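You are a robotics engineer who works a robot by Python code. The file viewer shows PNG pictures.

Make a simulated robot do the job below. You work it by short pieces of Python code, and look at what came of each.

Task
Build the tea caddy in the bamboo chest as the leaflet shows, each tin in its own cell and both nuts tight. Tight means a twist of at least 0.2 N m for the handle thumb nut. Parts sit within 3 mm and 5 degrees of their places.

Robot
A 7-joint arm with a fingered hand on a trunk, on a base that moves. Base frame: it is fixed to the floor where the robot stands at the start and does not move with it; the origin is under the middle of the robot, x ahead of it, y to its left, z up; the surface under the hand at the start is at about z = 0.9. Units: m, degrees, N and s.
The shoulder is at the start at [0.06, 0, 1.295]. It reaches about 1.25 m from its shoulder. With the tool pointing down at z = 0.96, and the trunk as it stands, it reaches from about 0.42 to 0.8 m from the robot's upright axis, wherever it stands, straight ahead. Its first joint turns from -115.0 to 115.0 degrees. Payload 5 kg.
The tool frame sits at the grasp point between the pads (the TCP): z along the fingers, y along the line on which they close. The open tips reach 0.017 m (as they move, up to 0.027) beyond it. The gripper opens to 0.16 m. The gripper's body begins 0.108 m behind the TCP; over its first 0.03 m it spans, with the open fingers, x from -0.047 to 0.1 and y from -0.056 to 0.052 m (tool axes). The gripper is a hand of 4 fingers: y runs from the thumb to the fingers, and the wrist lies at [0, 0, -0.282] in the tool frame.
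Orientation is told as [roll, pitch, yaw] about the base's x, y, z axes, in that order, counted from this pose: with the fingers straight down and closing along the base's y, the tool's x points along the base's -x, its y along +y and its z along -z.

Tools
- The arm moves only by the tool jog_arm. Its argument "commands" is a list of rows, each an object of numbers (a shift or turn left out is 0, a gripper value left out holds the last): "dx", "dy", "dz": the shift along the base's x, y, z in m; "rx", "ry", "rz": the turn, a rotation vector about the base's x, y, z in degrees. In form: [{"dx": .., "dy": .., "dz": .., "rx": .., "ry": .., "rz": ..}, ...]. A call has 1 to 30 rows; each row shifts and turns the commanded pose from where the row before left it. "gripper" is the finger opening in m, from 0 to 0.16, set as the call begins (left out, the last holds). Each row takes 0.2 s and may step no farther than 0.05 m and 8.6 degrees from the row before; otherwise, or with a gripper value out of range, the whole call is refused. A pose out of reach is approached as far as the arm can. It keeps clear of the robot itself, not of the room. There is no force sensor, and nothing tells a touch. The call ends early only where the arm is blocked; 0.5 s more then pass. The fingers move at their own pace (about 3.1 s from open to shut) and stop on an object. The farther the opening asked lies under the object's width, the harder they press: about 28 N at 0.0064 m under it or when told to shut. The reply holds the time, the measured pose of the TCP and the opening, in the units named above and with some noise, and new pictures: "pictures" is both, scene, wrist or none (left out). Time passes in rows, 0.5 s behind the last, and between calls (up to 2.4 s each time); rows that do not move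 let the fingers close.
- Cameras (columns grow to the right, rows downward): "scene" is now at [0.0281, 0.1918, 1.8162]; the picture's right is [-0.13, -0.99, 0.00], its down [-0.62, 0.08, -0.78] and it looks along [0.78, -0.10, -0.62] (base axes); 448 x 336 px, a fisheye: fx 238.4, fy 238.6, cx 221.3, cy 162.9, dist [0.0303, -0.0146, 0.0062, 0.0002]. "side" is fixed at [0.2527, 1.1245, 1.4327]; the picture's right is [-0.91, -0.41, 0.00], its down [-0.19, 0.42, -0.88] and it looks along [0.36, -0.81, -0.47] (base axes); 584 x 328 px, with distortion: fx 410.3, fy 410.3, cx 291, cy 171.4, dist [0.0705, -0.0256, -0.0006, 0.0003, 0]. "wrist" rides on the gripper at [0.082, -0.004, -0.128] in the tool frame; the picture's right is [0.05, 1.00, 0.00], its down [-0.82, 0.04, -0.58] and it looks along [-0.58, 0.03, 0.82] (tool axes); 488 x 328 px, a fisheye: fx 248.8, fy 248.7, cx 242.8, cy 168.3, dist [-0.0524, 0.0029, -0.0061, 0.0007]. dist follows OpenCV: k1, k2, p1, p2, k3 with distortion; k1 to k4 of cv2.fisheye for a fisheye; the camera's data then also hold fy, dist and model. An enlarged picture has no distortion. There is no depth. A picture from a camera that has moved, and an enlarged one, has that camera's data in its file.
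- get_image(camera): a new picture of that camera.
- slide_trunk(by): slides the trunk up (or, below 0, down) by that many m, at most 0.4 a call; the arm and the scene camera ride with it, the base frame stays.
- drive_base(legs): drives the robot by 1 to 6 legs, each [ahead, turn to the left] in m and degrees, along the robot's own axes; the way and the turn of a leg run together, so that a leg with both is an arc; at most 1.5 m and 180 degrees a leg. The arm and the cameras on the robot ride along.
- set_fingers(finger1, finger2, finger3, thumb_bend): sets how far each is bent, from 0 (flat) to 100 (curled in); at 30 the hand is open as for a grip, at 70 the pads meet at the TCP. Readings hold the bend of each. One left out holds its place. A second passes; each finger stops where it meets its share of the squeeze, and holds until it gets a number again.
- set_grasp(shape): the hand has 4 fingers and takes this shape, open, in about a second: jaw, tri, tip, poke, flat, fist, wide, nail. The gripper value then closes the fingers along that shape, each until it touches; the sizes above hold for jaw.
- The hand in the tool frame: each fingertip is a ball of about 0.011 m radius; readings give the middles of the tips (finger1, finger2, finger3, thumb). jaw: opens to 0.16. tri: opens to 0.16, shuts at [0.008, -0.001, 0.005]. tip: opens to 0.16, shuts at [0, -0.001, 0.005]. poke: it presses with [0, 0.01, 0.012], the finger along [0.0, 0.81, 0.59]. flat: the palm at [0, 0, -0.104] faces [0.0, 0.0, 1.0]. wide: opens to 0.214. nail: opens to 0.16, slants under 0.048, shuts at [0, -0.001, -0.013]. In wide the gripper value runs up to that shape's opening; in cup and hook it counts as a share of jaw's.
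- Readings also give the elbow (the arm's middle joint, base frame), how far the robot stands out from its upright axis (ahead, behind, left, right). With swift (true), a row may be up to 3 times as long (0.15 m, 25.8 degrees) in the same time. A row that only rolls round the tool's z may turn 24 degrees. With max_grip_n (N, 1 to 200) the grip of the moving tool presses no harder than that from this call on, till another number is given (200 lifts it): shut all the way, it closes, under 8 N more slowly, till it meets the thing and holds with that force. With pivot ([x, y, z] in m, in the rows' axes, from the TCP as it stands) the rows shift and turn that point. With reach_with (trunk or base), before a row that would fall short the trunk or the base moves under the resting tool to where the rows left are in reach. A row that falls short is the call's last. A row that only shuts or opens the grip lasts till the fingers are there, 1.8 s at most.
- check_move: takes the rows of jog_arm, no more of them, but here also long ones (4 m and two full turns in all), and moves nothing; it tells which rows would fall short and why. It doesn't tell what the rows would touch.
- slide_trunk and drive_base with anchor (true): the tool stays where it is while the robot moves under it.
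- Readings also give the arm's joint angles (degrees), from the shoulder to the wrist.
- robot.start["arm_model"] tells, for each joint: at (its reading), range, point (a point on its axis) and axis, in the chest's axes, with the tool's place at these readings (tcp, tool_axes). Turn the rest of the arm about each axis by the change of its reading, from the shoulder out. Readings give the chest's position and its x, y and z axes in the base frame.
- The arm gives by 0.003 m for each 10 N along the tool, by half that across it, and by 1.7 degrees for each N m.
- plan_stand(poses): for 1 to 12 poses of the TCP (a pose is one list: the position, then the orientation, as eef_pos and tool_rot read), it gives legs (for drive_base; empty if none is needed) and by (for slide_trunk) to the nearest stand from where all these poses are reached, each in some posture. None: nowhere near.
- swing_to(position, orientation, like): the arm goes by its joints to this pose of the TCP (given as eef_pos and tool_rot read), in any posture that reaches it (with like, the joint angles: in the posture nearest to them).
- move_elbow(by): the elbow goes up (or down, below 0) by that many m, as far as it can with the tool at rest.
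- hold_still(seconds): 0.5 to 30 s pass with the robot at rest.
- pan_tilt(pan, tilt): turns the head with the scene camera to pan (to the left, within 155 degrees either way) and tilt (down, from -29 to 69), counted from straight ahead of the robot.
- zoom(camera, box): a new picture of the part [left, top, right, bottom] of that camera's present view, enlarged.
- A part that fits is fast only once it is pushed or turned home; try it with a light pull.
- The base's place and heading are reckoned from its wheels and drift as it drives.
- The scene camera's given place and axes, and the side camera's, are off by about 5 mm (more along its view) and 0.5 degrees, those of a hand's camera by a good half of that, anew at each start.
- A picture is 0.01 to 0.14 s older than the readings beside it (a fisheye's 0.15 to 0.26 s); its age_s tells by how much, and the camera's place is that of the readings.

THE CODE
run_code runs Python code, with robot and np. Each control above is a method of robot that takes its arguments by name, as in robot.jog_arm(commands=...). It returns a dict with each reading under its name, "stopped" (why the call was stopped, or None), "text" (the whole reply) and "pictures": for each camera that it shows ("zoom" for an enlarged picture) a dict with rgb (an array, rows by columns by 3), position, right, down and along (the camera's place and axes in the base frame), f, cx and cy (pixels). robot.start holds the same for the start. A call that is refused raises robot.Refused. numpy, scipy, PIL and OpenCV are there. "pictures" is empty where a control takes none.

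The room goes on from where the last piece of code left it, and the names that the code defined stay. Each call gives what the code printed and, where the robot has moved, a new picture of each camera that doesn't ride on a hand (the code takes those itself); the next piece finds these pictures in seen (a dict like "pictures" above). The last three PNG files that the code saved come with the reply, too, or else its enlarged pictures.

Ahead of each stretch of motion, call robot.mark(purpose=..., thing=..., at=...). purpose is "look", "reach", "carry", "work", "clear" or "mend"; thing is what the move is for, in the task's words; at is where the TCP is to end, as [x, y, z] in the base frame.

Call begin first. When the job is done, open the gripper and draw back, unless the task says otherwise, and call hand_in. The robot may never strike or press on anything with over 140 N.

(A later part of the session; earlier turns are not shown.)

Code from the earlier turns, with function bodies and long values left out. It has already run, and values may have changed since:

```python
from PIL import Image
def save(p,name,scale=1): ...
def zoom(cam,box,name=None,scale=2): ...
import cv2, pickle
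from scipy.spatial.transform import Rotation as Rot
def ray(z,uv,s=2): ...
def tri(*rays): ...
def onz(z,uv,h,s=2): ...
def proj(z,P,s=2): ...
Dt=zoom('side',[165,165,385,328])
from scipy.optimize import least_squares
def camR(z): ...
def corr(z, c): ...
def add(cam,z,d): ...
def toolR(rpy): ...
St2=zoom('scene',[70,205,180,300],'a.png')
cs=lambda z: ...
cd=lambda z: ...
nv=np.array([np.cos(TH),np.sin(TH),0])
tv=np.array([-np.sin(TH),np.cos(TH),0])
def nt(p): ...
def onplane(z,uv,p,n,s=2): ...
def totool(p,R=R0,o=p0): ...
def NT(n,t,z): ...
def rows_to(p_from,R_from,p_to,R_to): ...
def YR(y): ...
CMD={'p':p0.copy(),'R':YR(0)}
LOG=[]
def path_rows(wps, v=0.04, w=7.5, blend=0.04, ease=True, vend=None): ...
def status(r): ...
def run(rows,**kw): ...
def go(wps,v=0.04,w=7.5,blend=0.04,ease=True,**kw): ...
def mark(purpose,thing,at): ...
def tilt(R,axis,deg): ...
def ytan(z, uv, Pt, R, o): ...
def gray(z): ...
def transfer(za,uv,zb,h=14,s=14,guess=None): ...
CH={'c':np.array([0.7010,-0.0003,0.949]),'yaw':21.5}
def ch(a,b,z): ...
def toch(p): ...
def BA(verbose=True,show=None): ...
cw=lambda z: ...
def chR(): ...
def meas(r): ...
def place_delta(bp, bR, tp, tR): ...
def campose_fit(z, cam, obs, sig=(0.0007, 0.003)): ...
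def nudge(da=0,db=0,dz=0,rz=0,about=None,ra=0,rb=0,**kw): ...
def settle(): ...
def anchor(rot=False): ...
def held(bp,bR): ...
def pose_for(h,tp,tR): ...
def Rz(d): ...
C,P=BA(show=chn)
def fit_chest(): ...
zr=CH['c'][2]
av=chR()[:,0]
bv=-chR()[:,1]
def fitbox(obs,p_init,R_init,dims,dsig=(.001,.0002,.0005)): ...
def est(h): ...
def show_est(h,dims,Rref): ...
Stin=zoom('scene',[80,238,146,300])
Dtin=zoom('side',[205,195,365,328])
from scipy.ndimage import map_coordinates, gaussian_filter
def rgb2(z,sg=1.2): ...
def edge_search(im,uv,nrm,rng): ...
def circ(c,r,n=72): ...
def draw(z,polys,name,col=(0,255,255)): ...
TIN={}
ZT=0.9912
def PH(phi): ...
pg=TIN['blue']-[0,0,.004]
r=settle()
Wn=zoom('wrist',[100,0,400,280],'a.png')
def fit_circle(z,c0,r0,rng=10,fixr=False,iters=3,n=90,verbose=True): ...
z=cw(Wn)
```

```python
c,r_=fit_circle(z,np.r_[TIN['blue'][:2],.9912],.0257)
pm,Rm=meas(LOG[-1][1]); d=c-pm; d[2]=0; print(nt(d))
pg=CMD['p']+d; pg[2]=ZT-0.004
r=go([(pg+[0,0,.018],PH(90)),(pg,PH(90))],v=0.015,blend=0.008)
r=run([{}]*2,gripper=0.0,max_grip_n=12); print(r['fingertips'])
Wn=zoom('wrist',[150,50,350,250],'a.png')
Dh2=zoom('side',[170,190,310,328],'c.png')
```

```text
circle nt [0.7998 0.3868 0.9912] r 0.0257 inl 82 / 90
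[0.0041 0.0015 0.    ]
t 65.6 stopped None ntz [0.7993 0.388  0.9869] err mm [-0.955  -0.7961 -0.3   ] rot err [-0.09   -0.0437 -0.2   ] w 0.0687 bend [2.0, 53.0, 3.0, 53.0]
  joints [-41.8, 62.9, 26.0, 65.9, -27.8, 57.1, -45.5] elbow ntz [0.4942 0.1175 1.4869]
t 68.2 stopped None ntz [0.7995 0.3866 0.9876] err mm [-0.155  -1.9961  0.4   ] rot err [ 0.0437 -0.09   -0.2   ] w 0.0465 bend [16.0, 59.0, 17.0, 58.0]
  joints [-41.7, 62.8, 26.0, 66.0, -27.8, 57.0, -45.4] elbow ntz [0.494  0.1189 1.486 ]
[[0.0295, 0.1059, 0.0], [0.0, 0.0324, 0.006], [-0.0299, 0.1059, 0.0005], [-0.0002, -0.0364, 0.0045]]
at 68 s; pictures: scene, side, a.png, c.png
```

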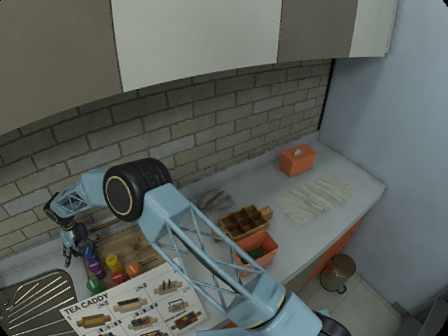

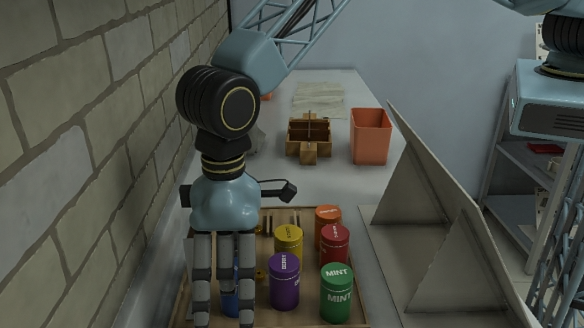

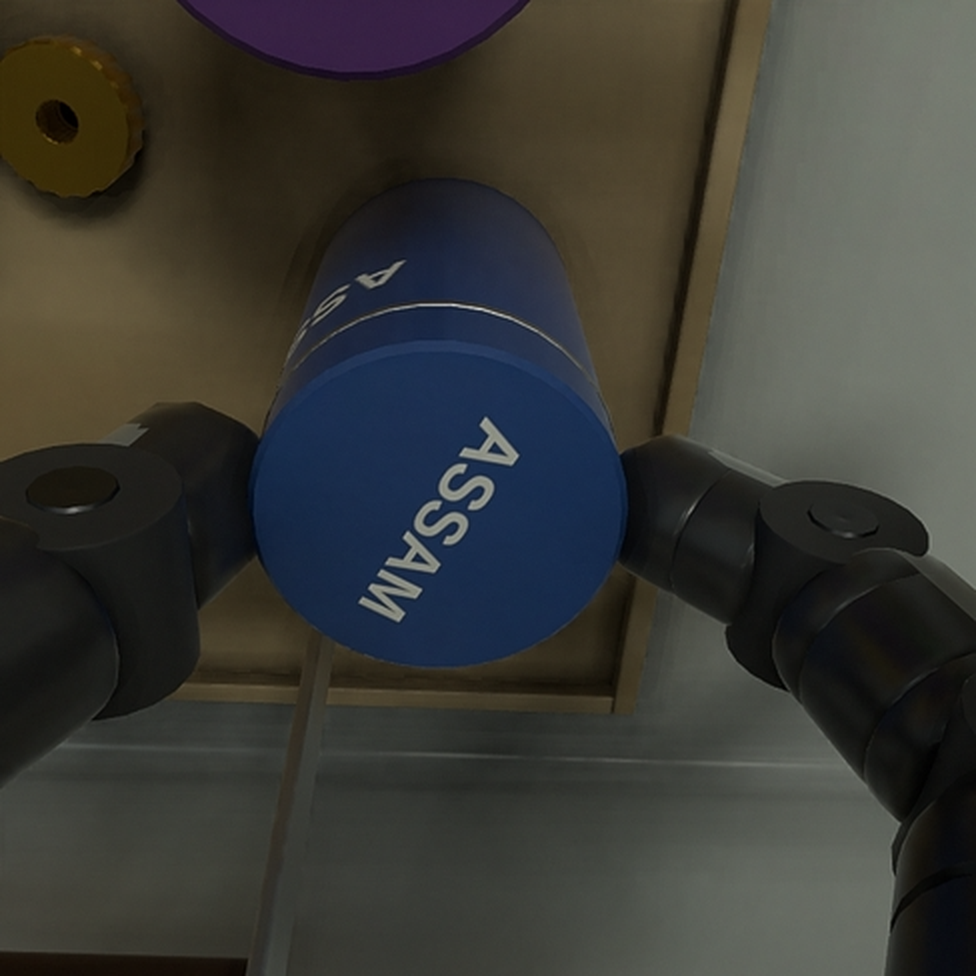

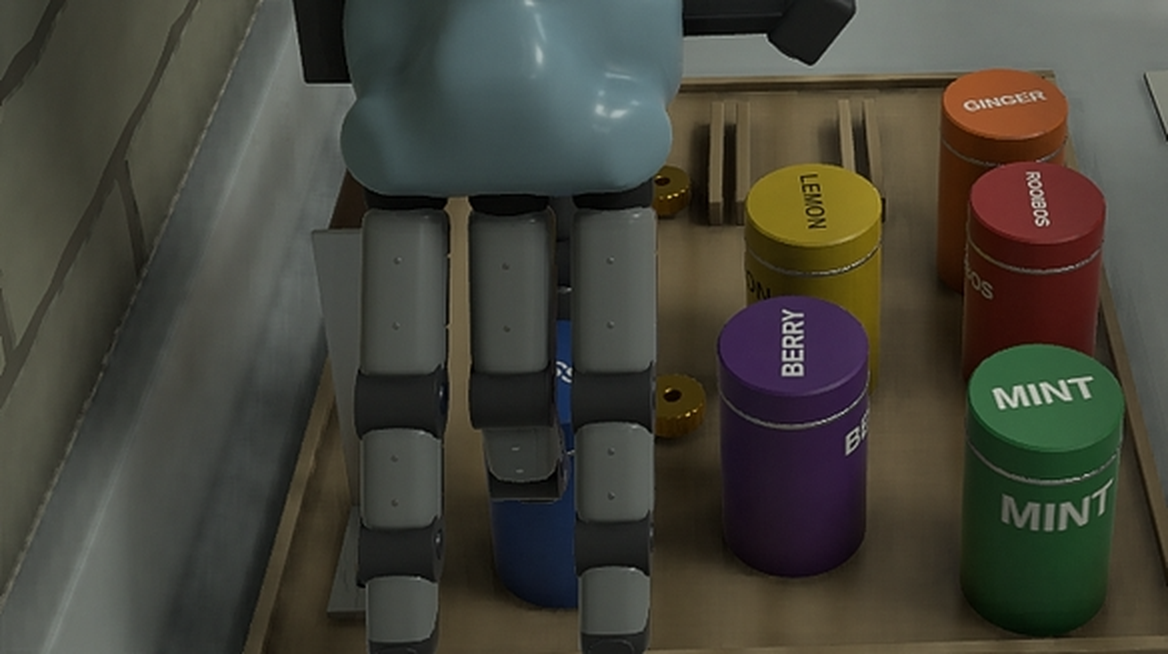

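```python
CELL={'red':(.0621,.0312),'yellow':(0,.0312),'blue':(-.0621,.0312),'green':(.0621,-.0312),'purple':(0,-.0312),'orange':(-.0621,-.0312)}
def PC(phi): return YR(phi-90+CH['yaw'])
z=cw(Wn); pm,Rm=meas(LOG[-1][1])
c,r_=fit_circle(z,np.r_[pm[:2],ZT-.0005],.0257); hc=Rm.T@(c-pm); print(hc)
Rp=PC(90); tgt=ch(*CELL['blue'],1.052); ph=tgt-Rp@np.r_[hc[:2],0]
mark('carry','blue tin',np.r_[ph[:2],.9875])
r=go([(CMD['p']+[0,0,.02],CMD['R'])],v=0.012,ease=False)
r=go([(CMD['p']+[0,0,.092],CMD['R']),(ph+[0,0,.04],Rp),(ph,Rp)],v=0.04,blend=0.03)
r=settle(); print(r['fingertips'])
Wn=zoom('wrist',[130,0,370,240],'a.png')
Sh1=zoom('scene',[212,175,284,245],'b.png')
Dh2=zoom('side',[275,80,335,150],'c.png')
```

```text
circle nt [0.8    0.3843 0.9907] r 0.0261 inl 81 / 90
[-0.0005 -0.0023 -0.0031]
t 69.0 stopped None ntz [0.7978 0.3894 1.0077] err mm [-2.855  -0.1961  0.5   ] rot err [ 0.0437 -0.09   -0.2   ] w 0.0465 bend [15.0, 59.0, 19.0, 58.0]
  joints [-41.5, 61.3, 26.4, 66.3, -27.4, 58.2, -45.6] elbow ntz [0.4855 0.1129 1.499 ]
t 74.2 stopped None ntz [ 0.6537 -0.373   1.05  ] err mm [-0.1797 -4.362  -2.    ] rot err [-0.1294  0.057  -0.2793] w 0.0462 bend [15.0, 59.0, 19.0, 58.0]
  joints [22.4, 43.0, 25.8, 98.2, -25.2, 44.7, -95.5] elbow ntz [ 0.3144 -0.2915  1.6319]
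t 74.7 stopped None ntz [ 0.6548 -0.3719  1.0511] err mm [ 0.3203 -2.862  -0.9   ] rot err [-0.1864 -0.0725 -0.2794] w 0.0462 bend [15.0, 59.0, 19.0, 58.0]
  joints [22.4, 42.9, 25.8, 98.3, -25.3, 44.6, -95.4] elbow ntz [ 0.3144 -0.2915  1.6319]
[[0.0292, 0.1076, -0.0009], [0.0, 0.0324, 0.006], [-0.0303, 0.1043, 0.0011], [-0.0002, -0.0364, 0.0045]]
at 75 s; pictures: scene, side, a.png, b.png, c.png
```

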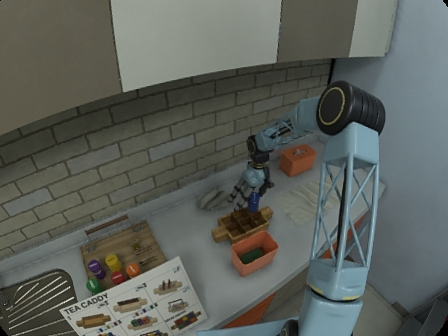

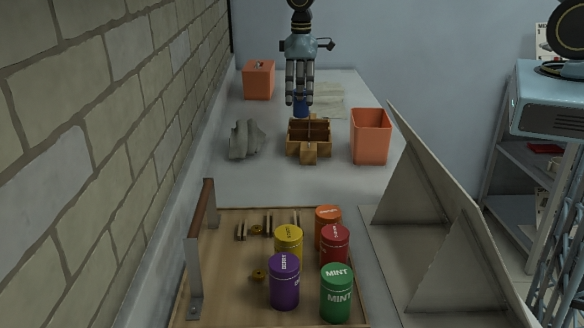

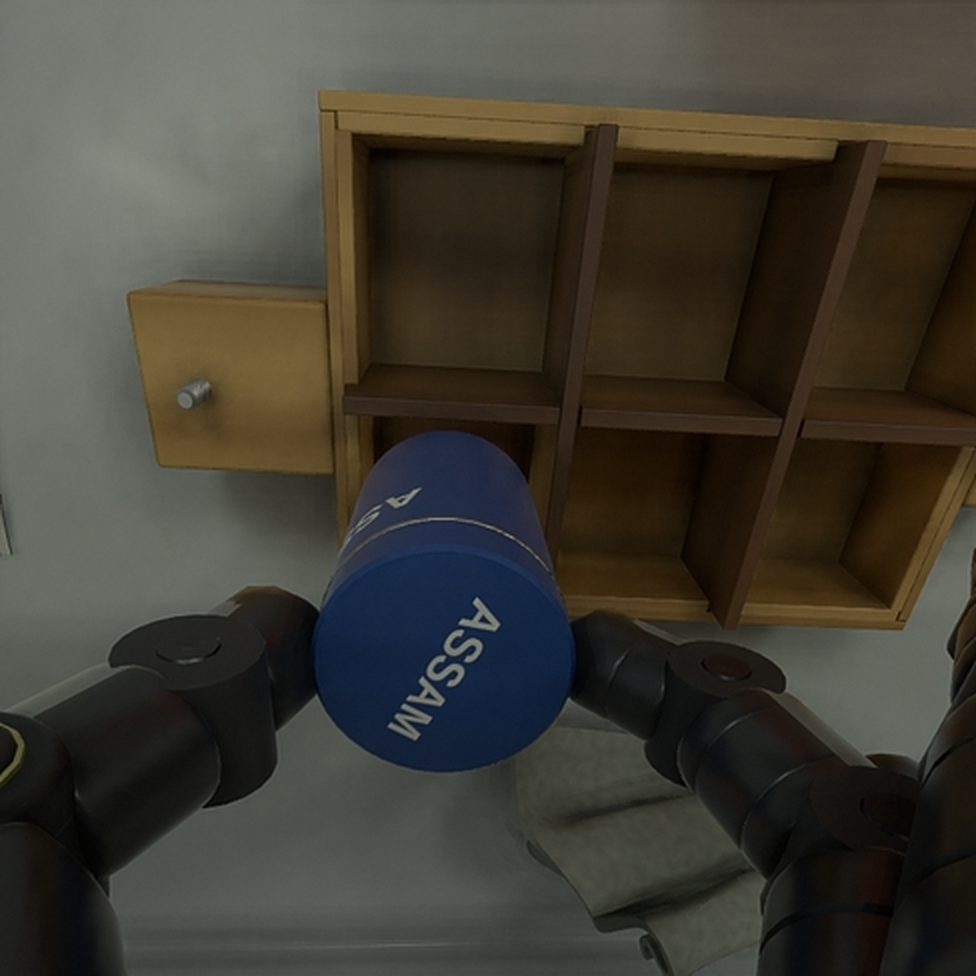

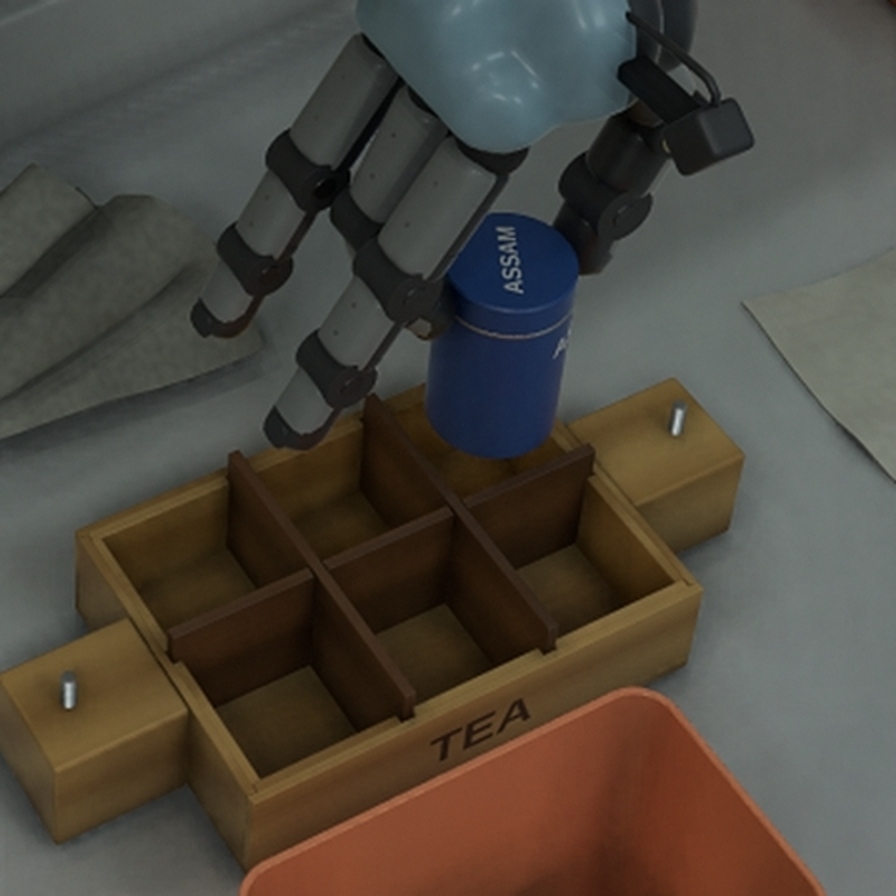

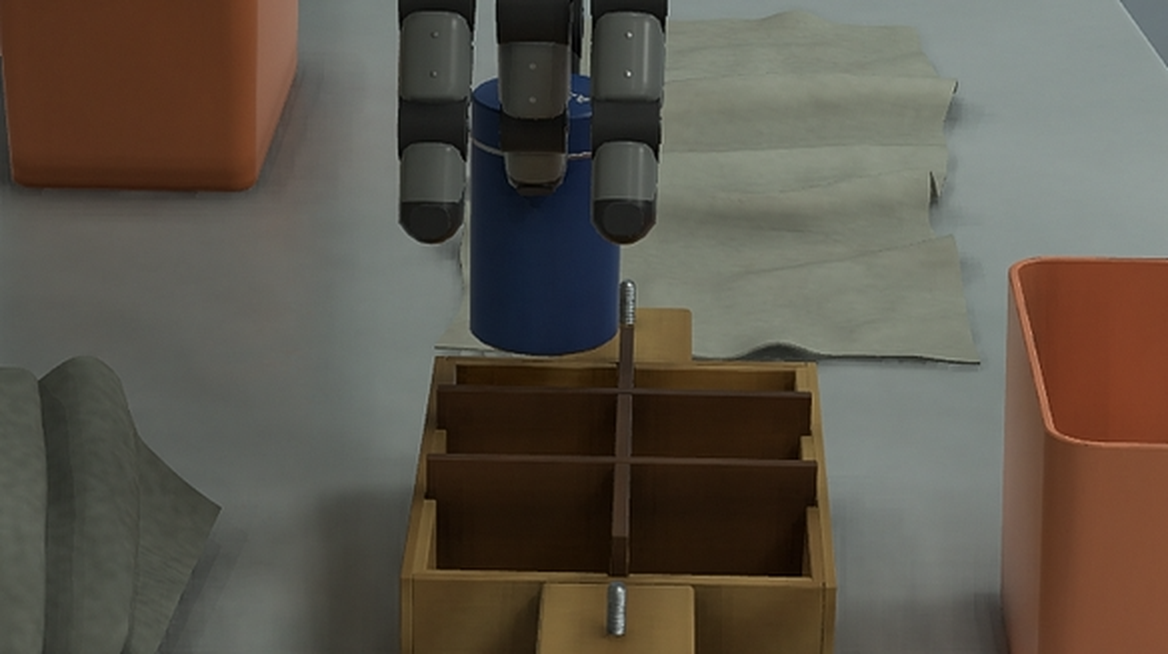

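```python
from scipy.spatial import ConvexHull
TR,THH=0.0256,0.0825
def chroma(z):
    im=cv2.resize(np.asarray(z['rgb']).astype(np.float32),None,fx=2,fy=2,interpolation=cv2.INTER_CUBIC)
    return gaussian_filter(np.clip(im,0,None),(1,1,0))
def cyl_pts(x,n=120):
    R=Rot.from_rotvec([x[3],x[4],0]).as_matrix(); a=np.linspace(0,2*np.pi,n,endpoint=False)
    ring=np.stack([np.cos(a),np.sin(a),0*a],1)
    Q=np.r_[ring*TR+[0,0,-THH/2+.001],ring*TR+[0,0,THH/2-.001],ring*(TR-.001)+[0,0,THH/2],ring*(TR-.001)+[0,0,-THH/2]]
    return x[:3]+Q@R.T,R
def hull_samples(z,x,step=7):
    uv=proj(z,cyl_pts(x)[0]); h=uv[ConvexHull(uv).vertices]; h=np.r_[h,h[:1]]
    L=np.r_[0,np.cumsum(np.linalg.norm(np.diff(h,axis=0),axis=1))]; s=np.arange(0,L[-1],step)
    f=lambda s:np.stack([np.interp(s%L[-1],L,h[:,k]) for k in range(2)],1)
    p=f(s); t=f(s+2)-f(s-2); t/=np.linalg.norm(t,axis=1)[:,None]; nr=np.stack([t[:,1],-t[:,0]],1)
    if ((p-p.mean(0))*nr).sum()<0: nr=-nr
    return p,nr
def fit_tin(pics,c0,name=None,fixtilt=False):
    x=np.r_[c0,0,0]; ims=[chroma(z) for z in pics]; refs=[]
    for z,im in zip(pics,ims):
        uv=proj(z,cyl_pts(x)[0]); m=np.zeros(im.shape[:2],np.uint8); cv2.fillConvexPoly(m,uv[ConvexHull(uv).vertices].astype(np.int32),1)
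        px=im[m>0]; ch_=px/(px.sum(1,keepdims=True)+10); sat=ch_.max(1)-ch_.min(1)
        refs.append(np.median(ch_[sat>=np.percentile(sat,60)],0))
    for rng in (22,10,5):
        E=[]
        for z,im,ref in zip(pics,ims,refs):
            p,nr=hull_samples(z,x); s=np.arange(-rng-5,rng+5.01,.5); pts=[]
            for a,b in zip(p,nr):
                q=a+s[:,None]*b
                if q.min()<1 or q[:,0].max()>im.shape[1]-2 or q[:,1].max()>im.shape[0]-2: continue
                v=np.stack([map_coordinates(im[...,c],[q[:,1],q[:,0]],order=1) for c in range(3)],1)
                dch=np.linalg.norm(v/(v.sum(1,keepdims=True)+10)-ref,axis=1); k=8
                sc=np.array([dch[i+2:i+k].mean()-dch[i-k:i-1].mean()-1.0*dch[i-k:i-1].mean() for i in range(k,len(s)-k)])
                i=sc.argmax()+k
                if sc.max()<0.02: continue
                g=np.linalg.norm(np.gradient(v,axis=0),axis=1); j=i-4+g[i-4:i+5].argmax()
                if v[min(j+7,len(s)-1)].max()<42 and np.ptp(v[min(j+7,len(s)-1)])<9: continue
                pts.append((q[j],b))
            E.append(pts)
        def res(y):
            r=[]
            for z,pts in zip(pics,E):
                uv=proj(z,cyl_pts(y)[0]); q=np.array([a for a,b in pts]); nn=np.array([b for a,b in pts])
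                r.append((uv@nn.T).max(0)-(q*nn).sum(1))
            return np.r_[np.concatenate(r),y[3:]*(3000 if fixtilt else 10)]
        sol=least_squares(res,x,loss='cauchy',f_scale=rng/5,x_scale=[.001]*3+[.02]*2); x=sol.x
    R=cyl_pts(x)[1]; ax=R[:,2]
    print('tin bottom',toch(x[:3]-ax*THH/2),'top',toch(x[:3]+ax*THH/2),'inliers',int((np.abs(sol.fun)<1.5).sum()),'/',len(sol.fun))
    if name:
        tiles=[]
        for z,pts in zip(pics,E):
            im=np.array(Image.fromarray(np.asarray(z['rgb']).astype(np.uint8)).resize((z['rgb'].shape[1]*2,z['rgb'].shape[0]*2),Image.LANCZOS))
            p,_=hull_samples(z,x,12)
            for u,v in p: cv2.circle(im,(int(u*16),int(v*16)),16,(0,255,255),-1,cv2.LINE_AA,4)
            c=p.mean(0).astype(int); im=cv2.copyMakeBorder(im,300,300,300,300,cv2.BORDER_CONSTANT); tiles.append(im[c[1]+300-270:c[1]+300+270,c[0]+300-240:c[0]+300+240])
        Image.fromarray(np.hstack(tiles)).save(name)
    return x[:3],R
tc,tR=fit_tin([cs(Sh1),cd(Dh2)],ch(*CELL['blue'],1.052+.004-THH/2),'a.png')
```

```text
tin bottom [-0.064   0.0284  0.9735] top [-0.0643  0.0287  1.056 ] inliers 55 / 83
at 75 s; pictures: a.png
```

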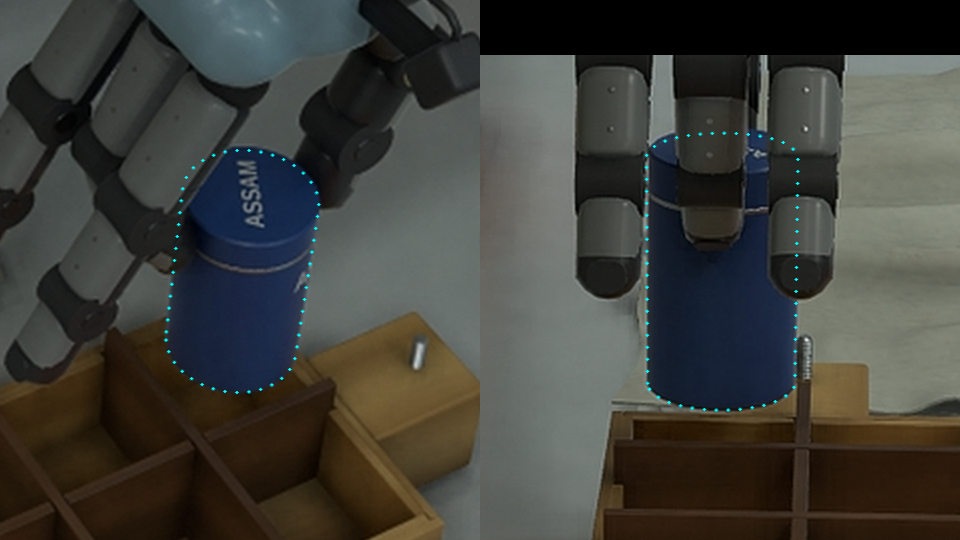

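```python
dx=campose_fit(None,'wrist',[(Wn,(319,91),P['FR']),(Wn,(186,400),P['sRt']),(Wn,(127,293),P['eRF']),(Wn,(903,629),P['BL']),(Wn,(157,467),P['eRB'])],sig=(.0015,.002))
C['K'][tuple(Wn['position'])]=dx
c,r_=fit_circle(cw(Wn),tc+[0,0,THH/2-.0005],.0258); print(toch(c))
```

```text
pose fit [ 1.0939 -1.0769 -0.1065] [-0.0101  0.0679  0.0659] [0.0809 0.2123 0.2567 0.0598 0.0305]
circle nt [ 0.6531 -0.3736  1.0555] r 0.0258 inl 64 / 90
[-0.0645  0.0283  1.0555]
at 75 s; pictures: none, as the robot has not moved
```

```python
ZF=0.9085
def tin_delta(name,tc,tR,zb):
    bot=tc-tR[:,2]*THH/2
    mid=bot+tR[:,2]*0.02
    d=ch(*CELL[name],0)-mid; d[2]=zb-bot[2]; return d
d=tin_delta('blue',tc,tR,ZF+.006); pA=CMD['p']+d
r=go([(np.r_[pA[:2],CMD['p'][2]-.005],CMD['R']),(pA,CMD['R'])],v=0.012,blend=0.002)
r=settle()
Sh1=zoom('scene',[212,175,284,245]); Dh2=zoom('side',[275,80,335,150],'c.png')
tc,tR=fit_tin([cs(Sh1),cd(Dh2)],tc+d,'a.png',fixtilt=True)
Wn=zoom('wrist',[130,0,370,240],'b.png')
```

```text
t 76.4 stopped None ntz [ 0.6558 -0.3693  0.9938] err mm [-1.8037 -2.9123  0.7699] rot err [-0.2226  0.0208 -0.2792] w 0.0462 bend [15.0, 59.0, 19.0, 58.0]
  joints [20.5, 47.4, 23.5, 98.2, -27.4, 40.2, -93.5] elbow ntz [ 0.338  -0.2978  1.601 ]
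t 76.9 stopped None ntz [ 0.6557 -0.3692  0.994 ] err mm [-1.9037 -2.9123  0.9699] rot err [-0.1864 -0.0725 -0.2794] w 0.0462 bend [15.0, 59.0, 19.0, 58.0]
  joints [20.5, 47.4, 23.5, 98.2, -27.4, 40.1, -93.6] elbow ntz [ 0.338  -0.2978  1.601 ]
tin bottom [-0.0722  0.0335  0.9079] top [-0.0722  0.0335  0.9904] inliers 14 / 34
at 77 s; pictures: scene, side, c.png, a.png, b.png
```

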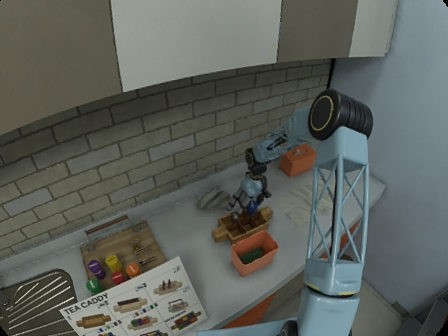

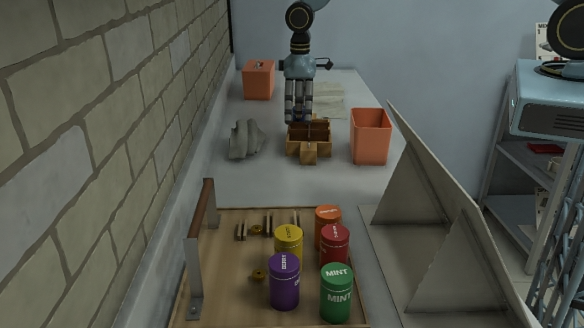

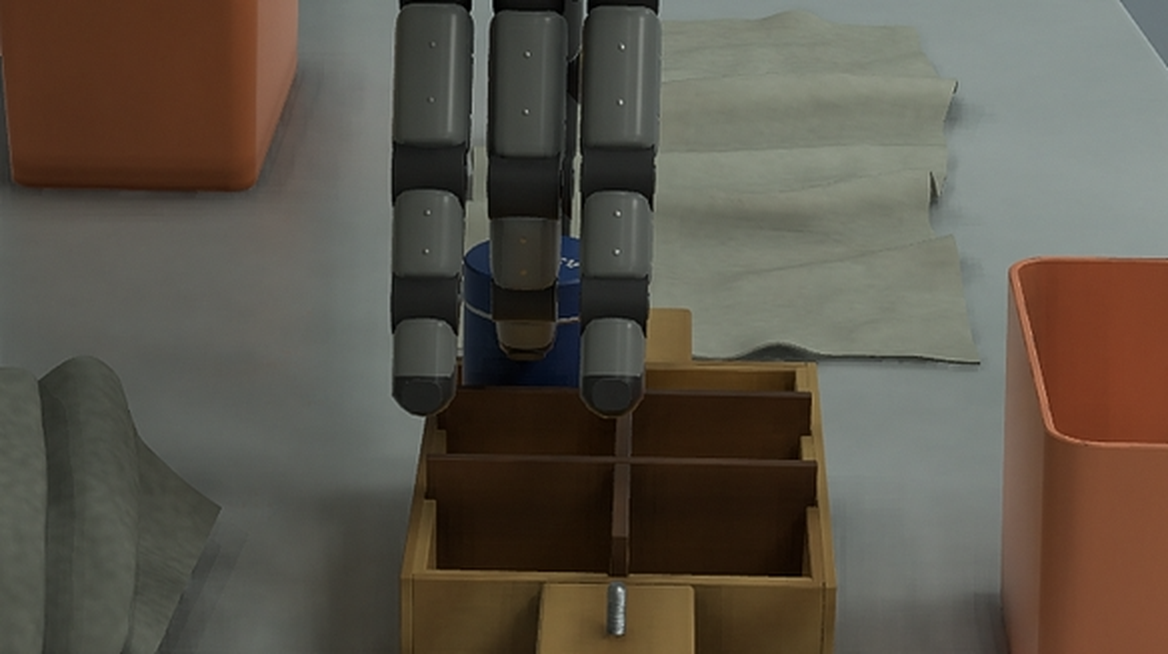

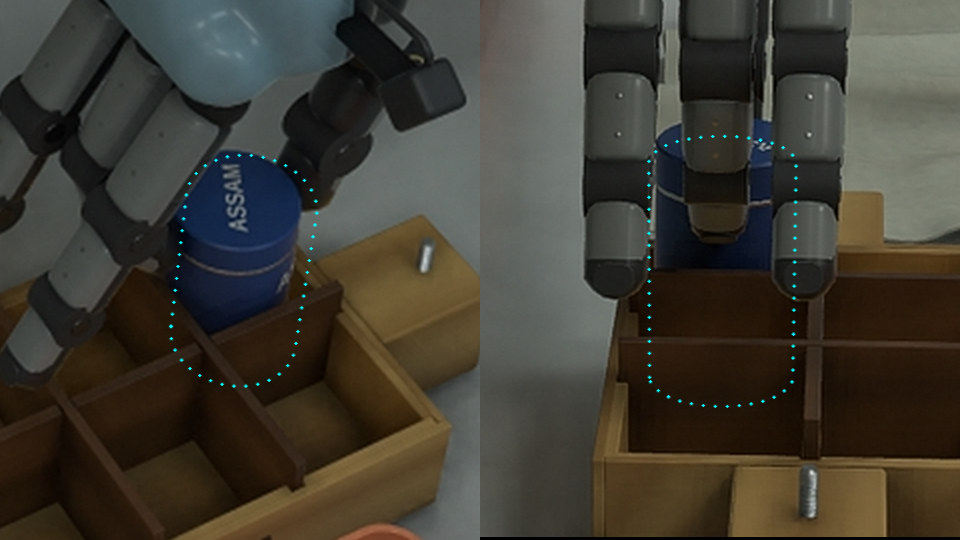

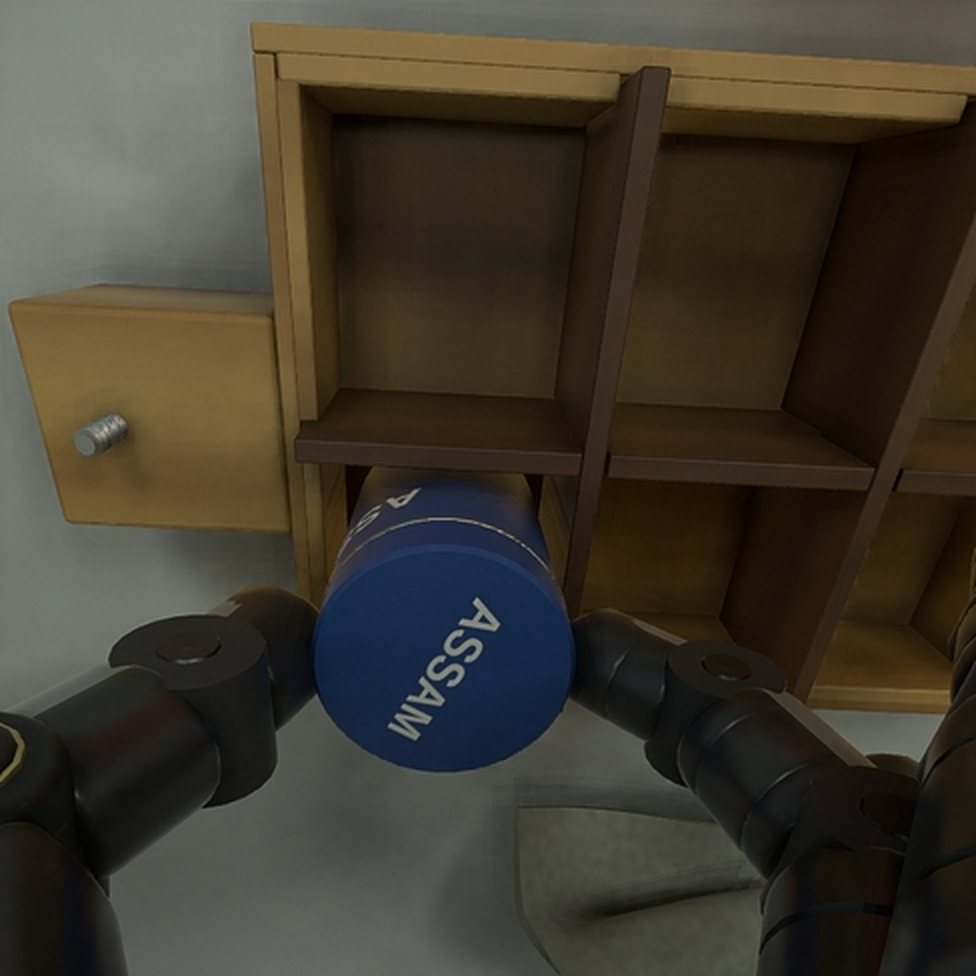

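```python
def boxpts(a0,a1,b0,b1,z0,z1): return np.array([ch(a,b,z) for a in(a0,a1) for b in(b0,b1) for z in(z0,z1)])
def chest_boxes(): return [boxpts(-.099,.099,-.0677,.0677,.9035,zr),boxpts(.099,.1545,-.0233,.0233,.9035,zr-.0005),boxpts(-.1545,-.099,-.0233,.0233,.9035,zr-.0005)]
def woodness(v): s=v.sum(-1)+10; return (v[...,0]-v[...,2])/s
def auto_pose(zraw,cam='wrist',name=None,sig=(.0015,.002),store=True):
    im=chroma(zraw); x=np.zeros(6); B=chest_boxes(); H,W=im.shape[:2]
    for rng in (24,10,5):
        z=corr(zraw,C[cam]+x); UV=[proj(z,b) for b in B]; HU=[u[ConvexHull(u).vertices].astype(np.float32) for u in UV]; E=[]
        for k,(h,u) in enumerate(zip(HU,UV)):
            if ((B[k]-z['position'])@z['along']).min()<0.03: continue
            idx=ConvexHull(u).vertices
            for i in range(len(h)):
                p0_,p1_=h[i],h[(i+1)%len(h)]; L=np.linalg.norm(p1_-p0_)
                if L<30: continue
                t=(p1_-p0_)/L; nr=np.array([t[1],-t[0]]); nr*=np.sign((p0_-h.mean(0))@nr)
                for sl in np.arange(12,L-12,10):
                    p=p0_+t*sl; s=np.arange(-rng-5,rng+5.01,.5); q=p+s[:,None]*nr
                    if q.min()<1 or q[:,0].max()>W-2 or q[:,1].max()>H-2: continue
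                    if any(cv2.pointPolygonTest(HU[j],(float(p[0]),float(p[1])),True)>-6 for j in range(3) if j!=k): continue
                    v=np.stack([map_coordinates(im[...,c],[q[:,1],q[:,0]],order=1) for c in range(3)],1); w=woodness(v); kk=8
                    sc=np.array([w[i2-kk:i2-1].mean()-w[i2+2:i2+kk].mean() for i2 in range(kk,len(s)-kk)]); i2=sc.argmax()+kk
                    vin,vout=v[i2-6],v[i2+7]
                    if sc.max()<.12 or abs(woodness(vout))>.09 or vout.mean()<48 or not(.55<vin[1]/(vin[0]+1)<.88): continue
                    g=-np.gradient(w); j=i2-4+g[i2-4:i2+5].argmax(); E.append((k,idx[i],idx[(i+1)%len(h)],q[j]))
        rays=[ray(zraw,e[3])[1] for e in E]; R0_=camR(zraw); dc=np.array(rays)@np.linalg.inv(R0_).T
        A=np.array([B[e[0]][e[1]] for e in E]); Bb=np.array([B[e[0]][e[2]] for e in E])
        def res(y):
            z=corr(zraw,C[cam]+y); d=dc@camR(z).T; nn=np.cross(d,Bb-A); nn/=np.linalg.norm(nn,axis=1)[:,None]
            return np.r_[((A-z['position'])*nn).sum(1)/0.0004,y[:3]/sig[0]*1.5,y[3:]/sig[1]*1.5]
        sol=least_squares(res,x,loss='soft_l1',f_scale=max(1,rng/8),x_scale=.001); x=sol.x
    e=np.abs(sol.fun[:-6])*.4; print('auto pose',x[:3]*1000,np.degrees(x[3:]),'n',len(E),'med mm',np.round(np.median(e),2))
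    if store and cam=='wrist': C['K'][tuple(zraw['position'])]=x
    if name:
        im2=np.clip(im,0,255).astype(np.uint8)
        for e in E: cv2.circle(im2,(int(e[3][0]),int(e[3][1])),2,(0,255,255),-1)
        Image.fromarray(im2).resize((W//2,H//2)).save(name)
    return x
Ww=zoom('wrist',[70,0,420,260])
auto_pose(Ww,name='a.png')
pm,Rm=meas(LOG[-1][1])
c,r_=fit_circle(cw(Wn),pm+Rm@np.r_[hc[:2],-.004],.0258,fixr=False); print(toch(c))
```

```text
auto pose [ 1.7242 -0.6098  0.5503] [-0.0436 -0.01   -0.0347] n 87 med mm 0.17
circle nt [ 0.6562 -0.3709  0.998 ] r 0.026 inl 68 / 90
[-0.0615  0.0312  0.998 ]
at 77 s; pictures: a.png
```

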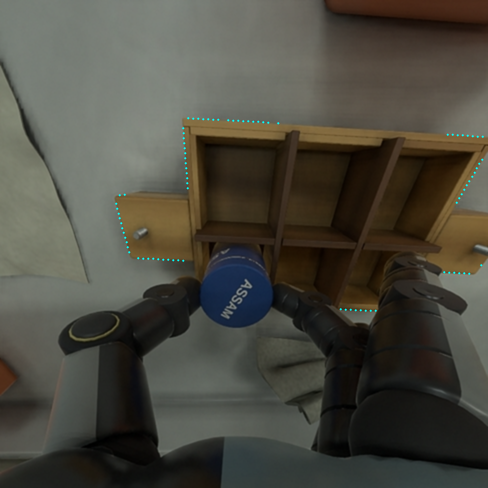

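```python
def small(pairs,name):
    tiles=[np.array(Image.fromarray(np.asarray(z['rgb']).astype(np.uint8)).resize((int(z['rgb'].shape[1]*480/z['rgb'].shape[0]),480),Image.LANCZOS)) for z in pairs]
    Image.fromarray(np.hstack(tiles)).save(name)
def let_go(name,opening=0.066):
    mark('clear',name+' tin',CMD['p']+[0,0,.06])
    return run([{}],gripper=opening)
def to_tin(name,phi):
    pg=TIN[name]-[0,0,.004]+0.002*nv
    mark('reach',name+' tin',pg)
    r=go([(CMD['p']+[0,0,.075],CMD['R']),(pg+[0,0,.075],PH(phi)),(pg+[0,0,.035],PH(phi))],gripper=0.066,blend=0.035)
    r=settle()
    Wn=zoom('wrist',[130,0,370,240]); pm,Rm=meas(r)
    c,r_=fit_circle(cw(Wn),np.r_[TIN[name][:2]+0.002*nv[:2],ZT],.0257,rng=14)
    d=c-pm; d[2]=0; print('shift nt',nt(d))
    return Wn,d,r_
r=nudge(da=-0.0003,dz=-0.0075,v=0.004)
r=let_go('blue'); print(r['fingertips'])
Wrel=zoom('wrist',[130,0,370,240])
Wn,d,r_=to_tin('yellow',42)
small([Wrel,Wn],'a.png')
```

```text
t 77.7 stopped None ntz [ 0.6576 -0.3697  0.9877] err mm [-0.113  -2.2329  2.1699] rot err [-0.1864 -0.0725 -0.2794] w 0.0461 bend [15.0, 59.0, 19.0, 58.0]
  joints [20.2, 48.0, 23.2, 98.2, -27.7, 39.5, -93.3] elbow ntz [ 0.3411 -0.3025  1.5964]
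t 79.4 stopped None ntz [ 0.6573 -0.3698  0.9872] err mm [-0.313  -2.4329  1.6699] rot err [-0.1864 -0.0725 -0.2794] w 0.0658 bend [4.0, 54.0, 1.0, 53.0]
  joints [20.2, 48.0, 23.2, 98.3, -27.7, 39.5, -93.2] elbow ntz [ 0.3405 -0.3007  1.5974]
[[0.0293, 0.1226, -0.0123], [-0.0007, 0.0431, 0.0061], [-0.0312, 0.125, -0.015], [-0.0003, -0.0466, 0.0035]]
t 84.0 stopped None ntz [0.7086 0.2903 1.0212] err mm [-0.2555 -2.2338 -1.    ] rot err [ 0.   0.  -0.2] w 0.0659 bend [1.0, 54.0, 1.0, 53.0]
  joints [-41.7, 46.2, 14.7, 92.3, -15.3, 43.5, -4.6] elbow ntz [0.4271 0.09   1.6096]
t 84.5 stopped None ntz [0.7086 0.2902 1.0214] err mm [-0.1555 -2.2338 -0.8   ] rot err [ 0.0927 -0.0376 -0.2   ] w 0.0659 bend [1.0, 54.0, 1.0, 53.0]
  joints [-41.6, 46.1, 14.7, 92.4, -15.3, 43.3, -4.6] elbow ntz [0.4251 0.0863 1.6126]
circle nt [0.7103 0.2911 0.9912] r 0.0259 inl 87 / 90
shift nt [0.0016 0.0008 0.    ]
at 84 s; pictures: scene, side, a.png
```

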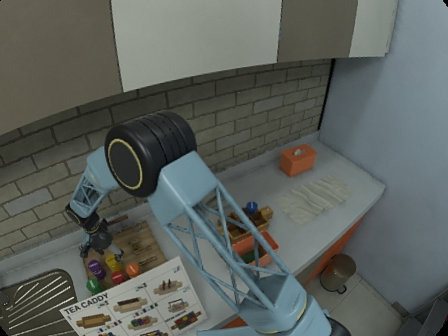

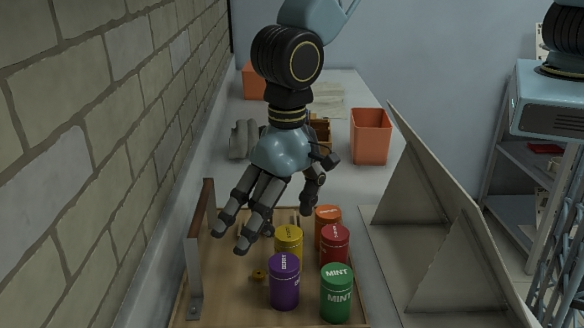

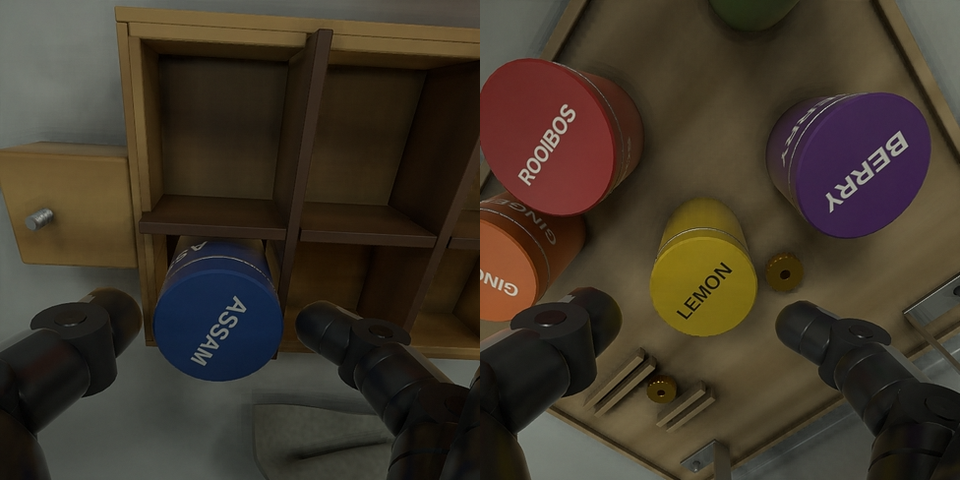

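```python
def pick_tin(name,d):
    R=CMD['R']; pg=CMD['p']+d+0.0015*R[:,1]; pg[2]=ZT-0.004
    r=go([(pg+[0,0,.018],R),(pg,R)],v=0.015,blend=0.008)
    r=run([{}],gripper=0.0,max_grip_n=12); print(r['fingertips'])
    Wg=zoom('wrist',[150,50,350,250]); pm,Rm=meas(r)
    c,r_=fit_circle(cw(Wg),np.r_[(pm-0.002*Rm[:,1])[:2],ZT],.0258); hc=Rm.T@(c-pm); print('in hand',hc)
    assert 0.043<r['width']<0.052 and abs(hc[0])<0.004 and abs(hc[1]+.002)<0.004
    return Wg,hc
def measure_tin(name,hc):
    pm,Rm=meas(LOG[-1][1])
    Ww=zoom('wrist',[70,0,420,260]); auto_pose(Ww)
    Wn=zoom('wrist',[130,0,370,240])
    c,r_=fit_circle(cw(Wn),pm+Rm@np.r_[hc[:2],-.004],.0259); e=toch(c)[:2]-CELL[name]; print(name,'lid off centre mm',e*1000)
    return Wn,c,e
def carry_tin(name,hc,phi):
    Rp=PC(phi); ph=ch(*CELL[name],1.054)-Rp@np.r_[hc[:2],0]
    mark('carry',name+' tin',np.r_[ph[:2],.9875])
    r=go([(CMD['p']+[0,0,.015],CMD['R'])],v=0.012,ease=False)
    r=go([(CMD['p']+[0,0,.10],CMD['R']),(np.r_[ph[:2],1.10],Rp),(ph,Rp)],v=0.04,blend=0.018)
    r=settle()
    Wn,c,e=measure_tin(name,hc)
    S=zoom('scene',[212,175,284,245]); D=zoom('side',[280,80,340,150])
    tc,tR=fit_tin([cs(S),cd(D)],c-[0,0,THH/2],'b.png')
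    return Wn,c,e,tc,tR
Wg,hc=pick_tin('yellow',d)
Wn,c,e,tc,tR=carry_tin('yellow',hc,18)
small([Wg,Wn],'a.png')
```

```text
t 85.5 stopped None ntz [0.71   0.2931 0.9884] err mm [-1.8326 -1.8927  1.2   ] rot err [ 0.0752  0.1853 -0.2   ] w 0.0659 bend [1.0, 54.0, 1.0, 53.0]
  joints [-42.3, 49.1, 13.9, 91.8, -15.9, 41.0, -4.1] elbow ntz [0.4397 0.0964 1.5891]
t 87.2 stopped None ntz [0.7099 0.2931 0.9884] err mm [-1.9326 -1.9927  1.2   ] rot err [ 0.1679  0.1477 -0.2002] w 0.046 bend [12.0, 59.0, 12.0, 58.0]
  joints [-42.3, 49.1, 13.9, 91.9, -15.9, 41.0, -4.1] elbow ntz [0.4397 0.0964 1.5891]
[[0.0302, 0.1124, -0.0045], [-0.0001, 0.0331, 0.0062], [-0.0298, 0.1134, -0.0062], [-0.0001, -0.036, 0.0041]]
circle nt [0.7079 0.2937 0.9912] r 0.0256 inl 88 / 90
in hand [ 0.0018 -0.0011 -0.0028]
t 88.1 stopped None ntz [0.7108 0.2945 1.0035] err mm [-1.7326 -0.2927  1.3   ] rot err [ 0.1679  0.1477 -0.2002] w 0.0461 bend [26.0, 59.0, 24.0, 58.0]
  joints [-42.1, 47.8, 14.2, 92.1, -15.6, 42.0, -4.2] elbow ntz [0.4332 0.0949 1.5992]
t 92.8 stopped None ntz [ 0.6621 -0.3136  1.0551] err mm [ 0.6713 -2.4437  1.1   ] rot err [-0.1268  0.1547 -0.0794] w 0.046 bend [27.0, 59.0, 26.0, 58.0]
  joints [4.5, 38.3, 7.1, 101.7, -7.1, 40.5, -32.8] elbow ntz [ 0.3542 -0.1974  1.6603]
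t 93.3 stopped None ntz [ 0.6624 -0.3135  1.0556] err mm [ 0.8713 -2.2437  1.6   ] rot err [-0.1268  0.1547 -0.0794] w 0.046 bend [27.0, 59.0, 26.0, 58.0]
  joints [4.5, 38.2, 7.1, 101.7, -7.1, 40.6, -32.8] elbow ntz [ 0.3525 -0.1959  1.659 ]
auto pose [ 1.5992 -0.408   0.647 ] [-0.1016  0.0022 -0.0162] n 76 med mm 0.21
circle nt [ 0.6613 -0.3117  1.0596] r 0.0258 inl 69 / 90
yellow lid off centre mm [-2.0587  0.2977]
tin bottom [-0.0011  0.0306  0.9767] top [-0.004   0.0352  1.059 ] inliers 57 / 108
at 93 s; pictures: scene, side, b.png, a.png
```

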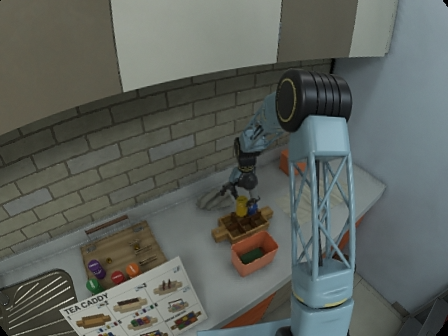

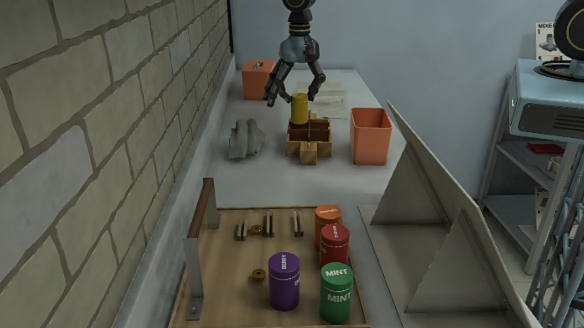

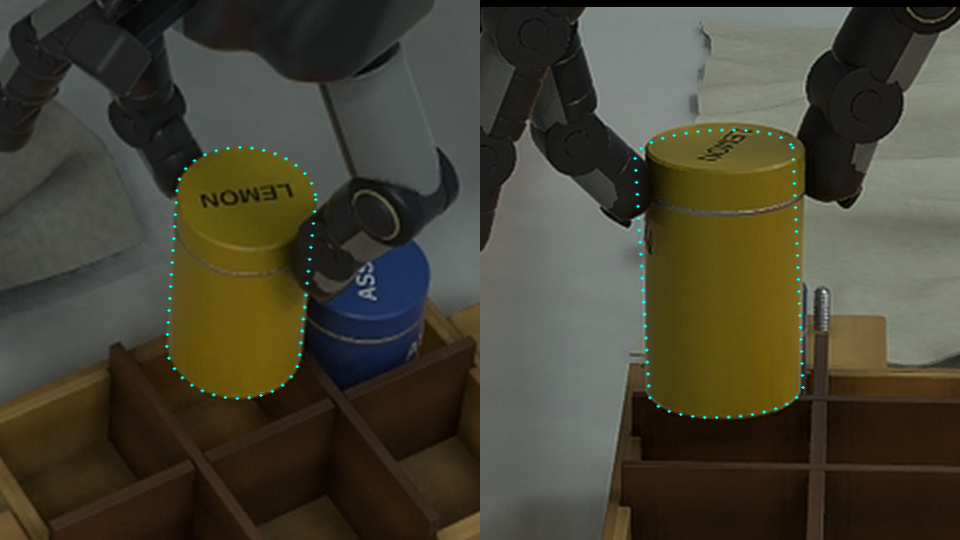

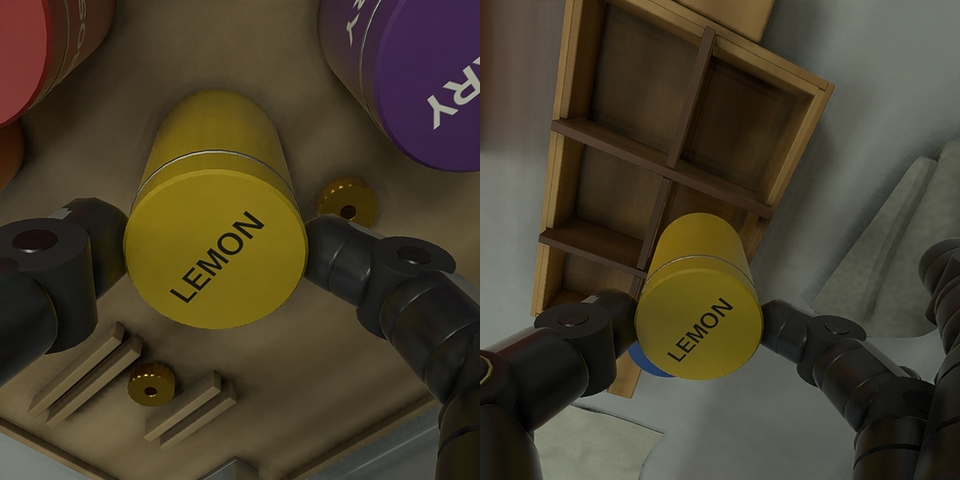

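```python
def lower_tin(name,hc,e,ztop):
    d=-(e[0]*av+e[1]*bv); pA=CMD['p']+d; pA[2]=CMD['p'][2]-(ztop-THH-ZF)-0.001
    r=go([(np.r_[pA[:2],CMD['p'][2]-.006],CMD['R']),(pA+[0,0,.008],CMD['R'])],v=0.013,blend=0.002,ease=False) if False else None
    rows=path_rows([(np.r_[pA[:2],CMD['p'][2]-.006],CMD['R']),(pA+[0,0,.006],CMD['R'])],v=0.012,blend=0.002)+[{'dz':-.003},{'dz':-.003},{}]
    r=run(rows); print(r['fingertips'])
    Wn,c,e=measure_tin(name,hc)
    return Wn,c,e
Wn,c,e=lower_tin('yellow',hc,np.array([-.0016,-.0001]),1.0595)
small([Wn,zoom('side',[280,90,340,160])],'a.png')
```

```text
t 95.3 stopped None ntz [ 0.6607 -0.3127  0.987 ] err mm [-0.5386 -3.7701  2.5   ] rot err [-0.2041  0.0913 -0.0796] w 0.046 bend [27.0, 59.0, 26.0, 58.0]
  joints [3.8, 43.9, 6.2, 102.1, -8.0, 34.5, -31.9] elbow ntz [ 0.3843 -0.211   1.6247]
[[0.0307, 0.0947, 0.0048], [-0.0001, 0.0331, 0.0062], [-0.0306, 0.0954, 0.0032], [-0.0001, -0.036, 0.0041]]
auto pose [ 0.986  -1.6001 -0.1319] [-0.3288  0.0094 -0.061 ] n 101 med mm 0.13
circle nt [ 0.6607 -0.3115  0.991 ] r 0.0262 inl 66 / 90
yellow lid off centre mm [-1.9373 -0.2663]
at 95 s; pictures: scene, side, a.png
```

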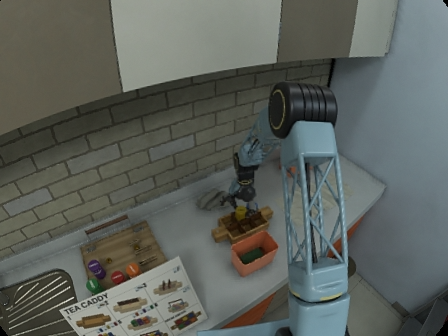

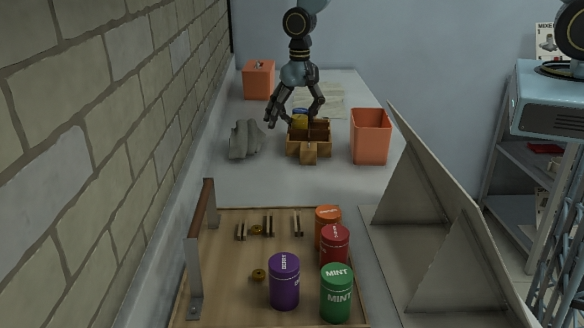

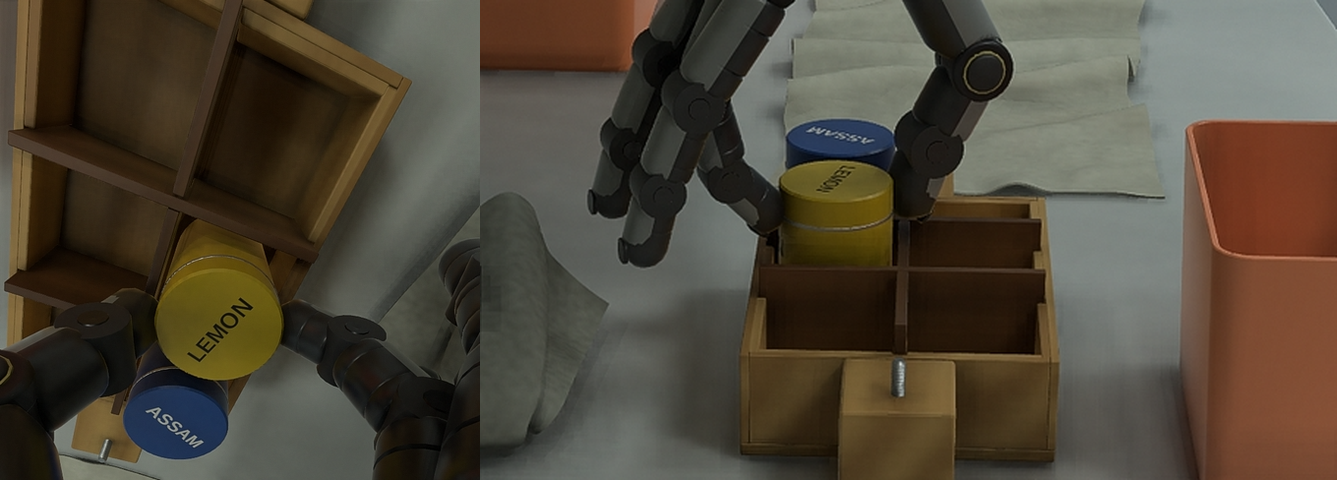

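```python
def lids(names,show=None):
    S=zoom('scene',[218,188,272,242]); D=zoom('side',[283,100,337,140]); out={}
    for n in names:
        c0=ch(*CELL[n],ZT-.0005)
        c1,r1_=fit_circle(cs(S),c0,.0255,rng=9,fixr=True,verbose=False); c2,r2_=fit_circle(cd(D),c0,.0255,rng=9,fixr=True,verbose=False)
        out[n]=(c1,c2); print(n,'scene a,b',(toch(c1)[:2]-CELL[n])*1000,'side a,b',(toch(c2)[:2]-CELL[n])*1000)
    if show:
        draw(cs(S),[circ(v[0],.0255,36) for v in out.values()],'t1.png'); draw(cd(D),[circ(v[1],.0255,36) for v in out.values()],'t2.png')
        A=Image.open('t1.png').resize((600,600),Image.LANCZOS); B=Image.open('t2.png').resize((1068,600),Image.LANCZOS).crop((200,0,900,600))
        Image.fromarray(np.hstack([np.array(A),np.array(B)])).save(show); import os; os.remove('t1.png'); os.remove('t2.png')
lids(['blue','yellow'],'a.png')
```

```text
blue scene a,b [0.3791 1.7301] side a,b [-3.0133 -0.7581]
yellow scene a,b [-2.2758  1.4602] side a,b [-5.2259 -0.4408]
at 95 s; pictures: a.png
```

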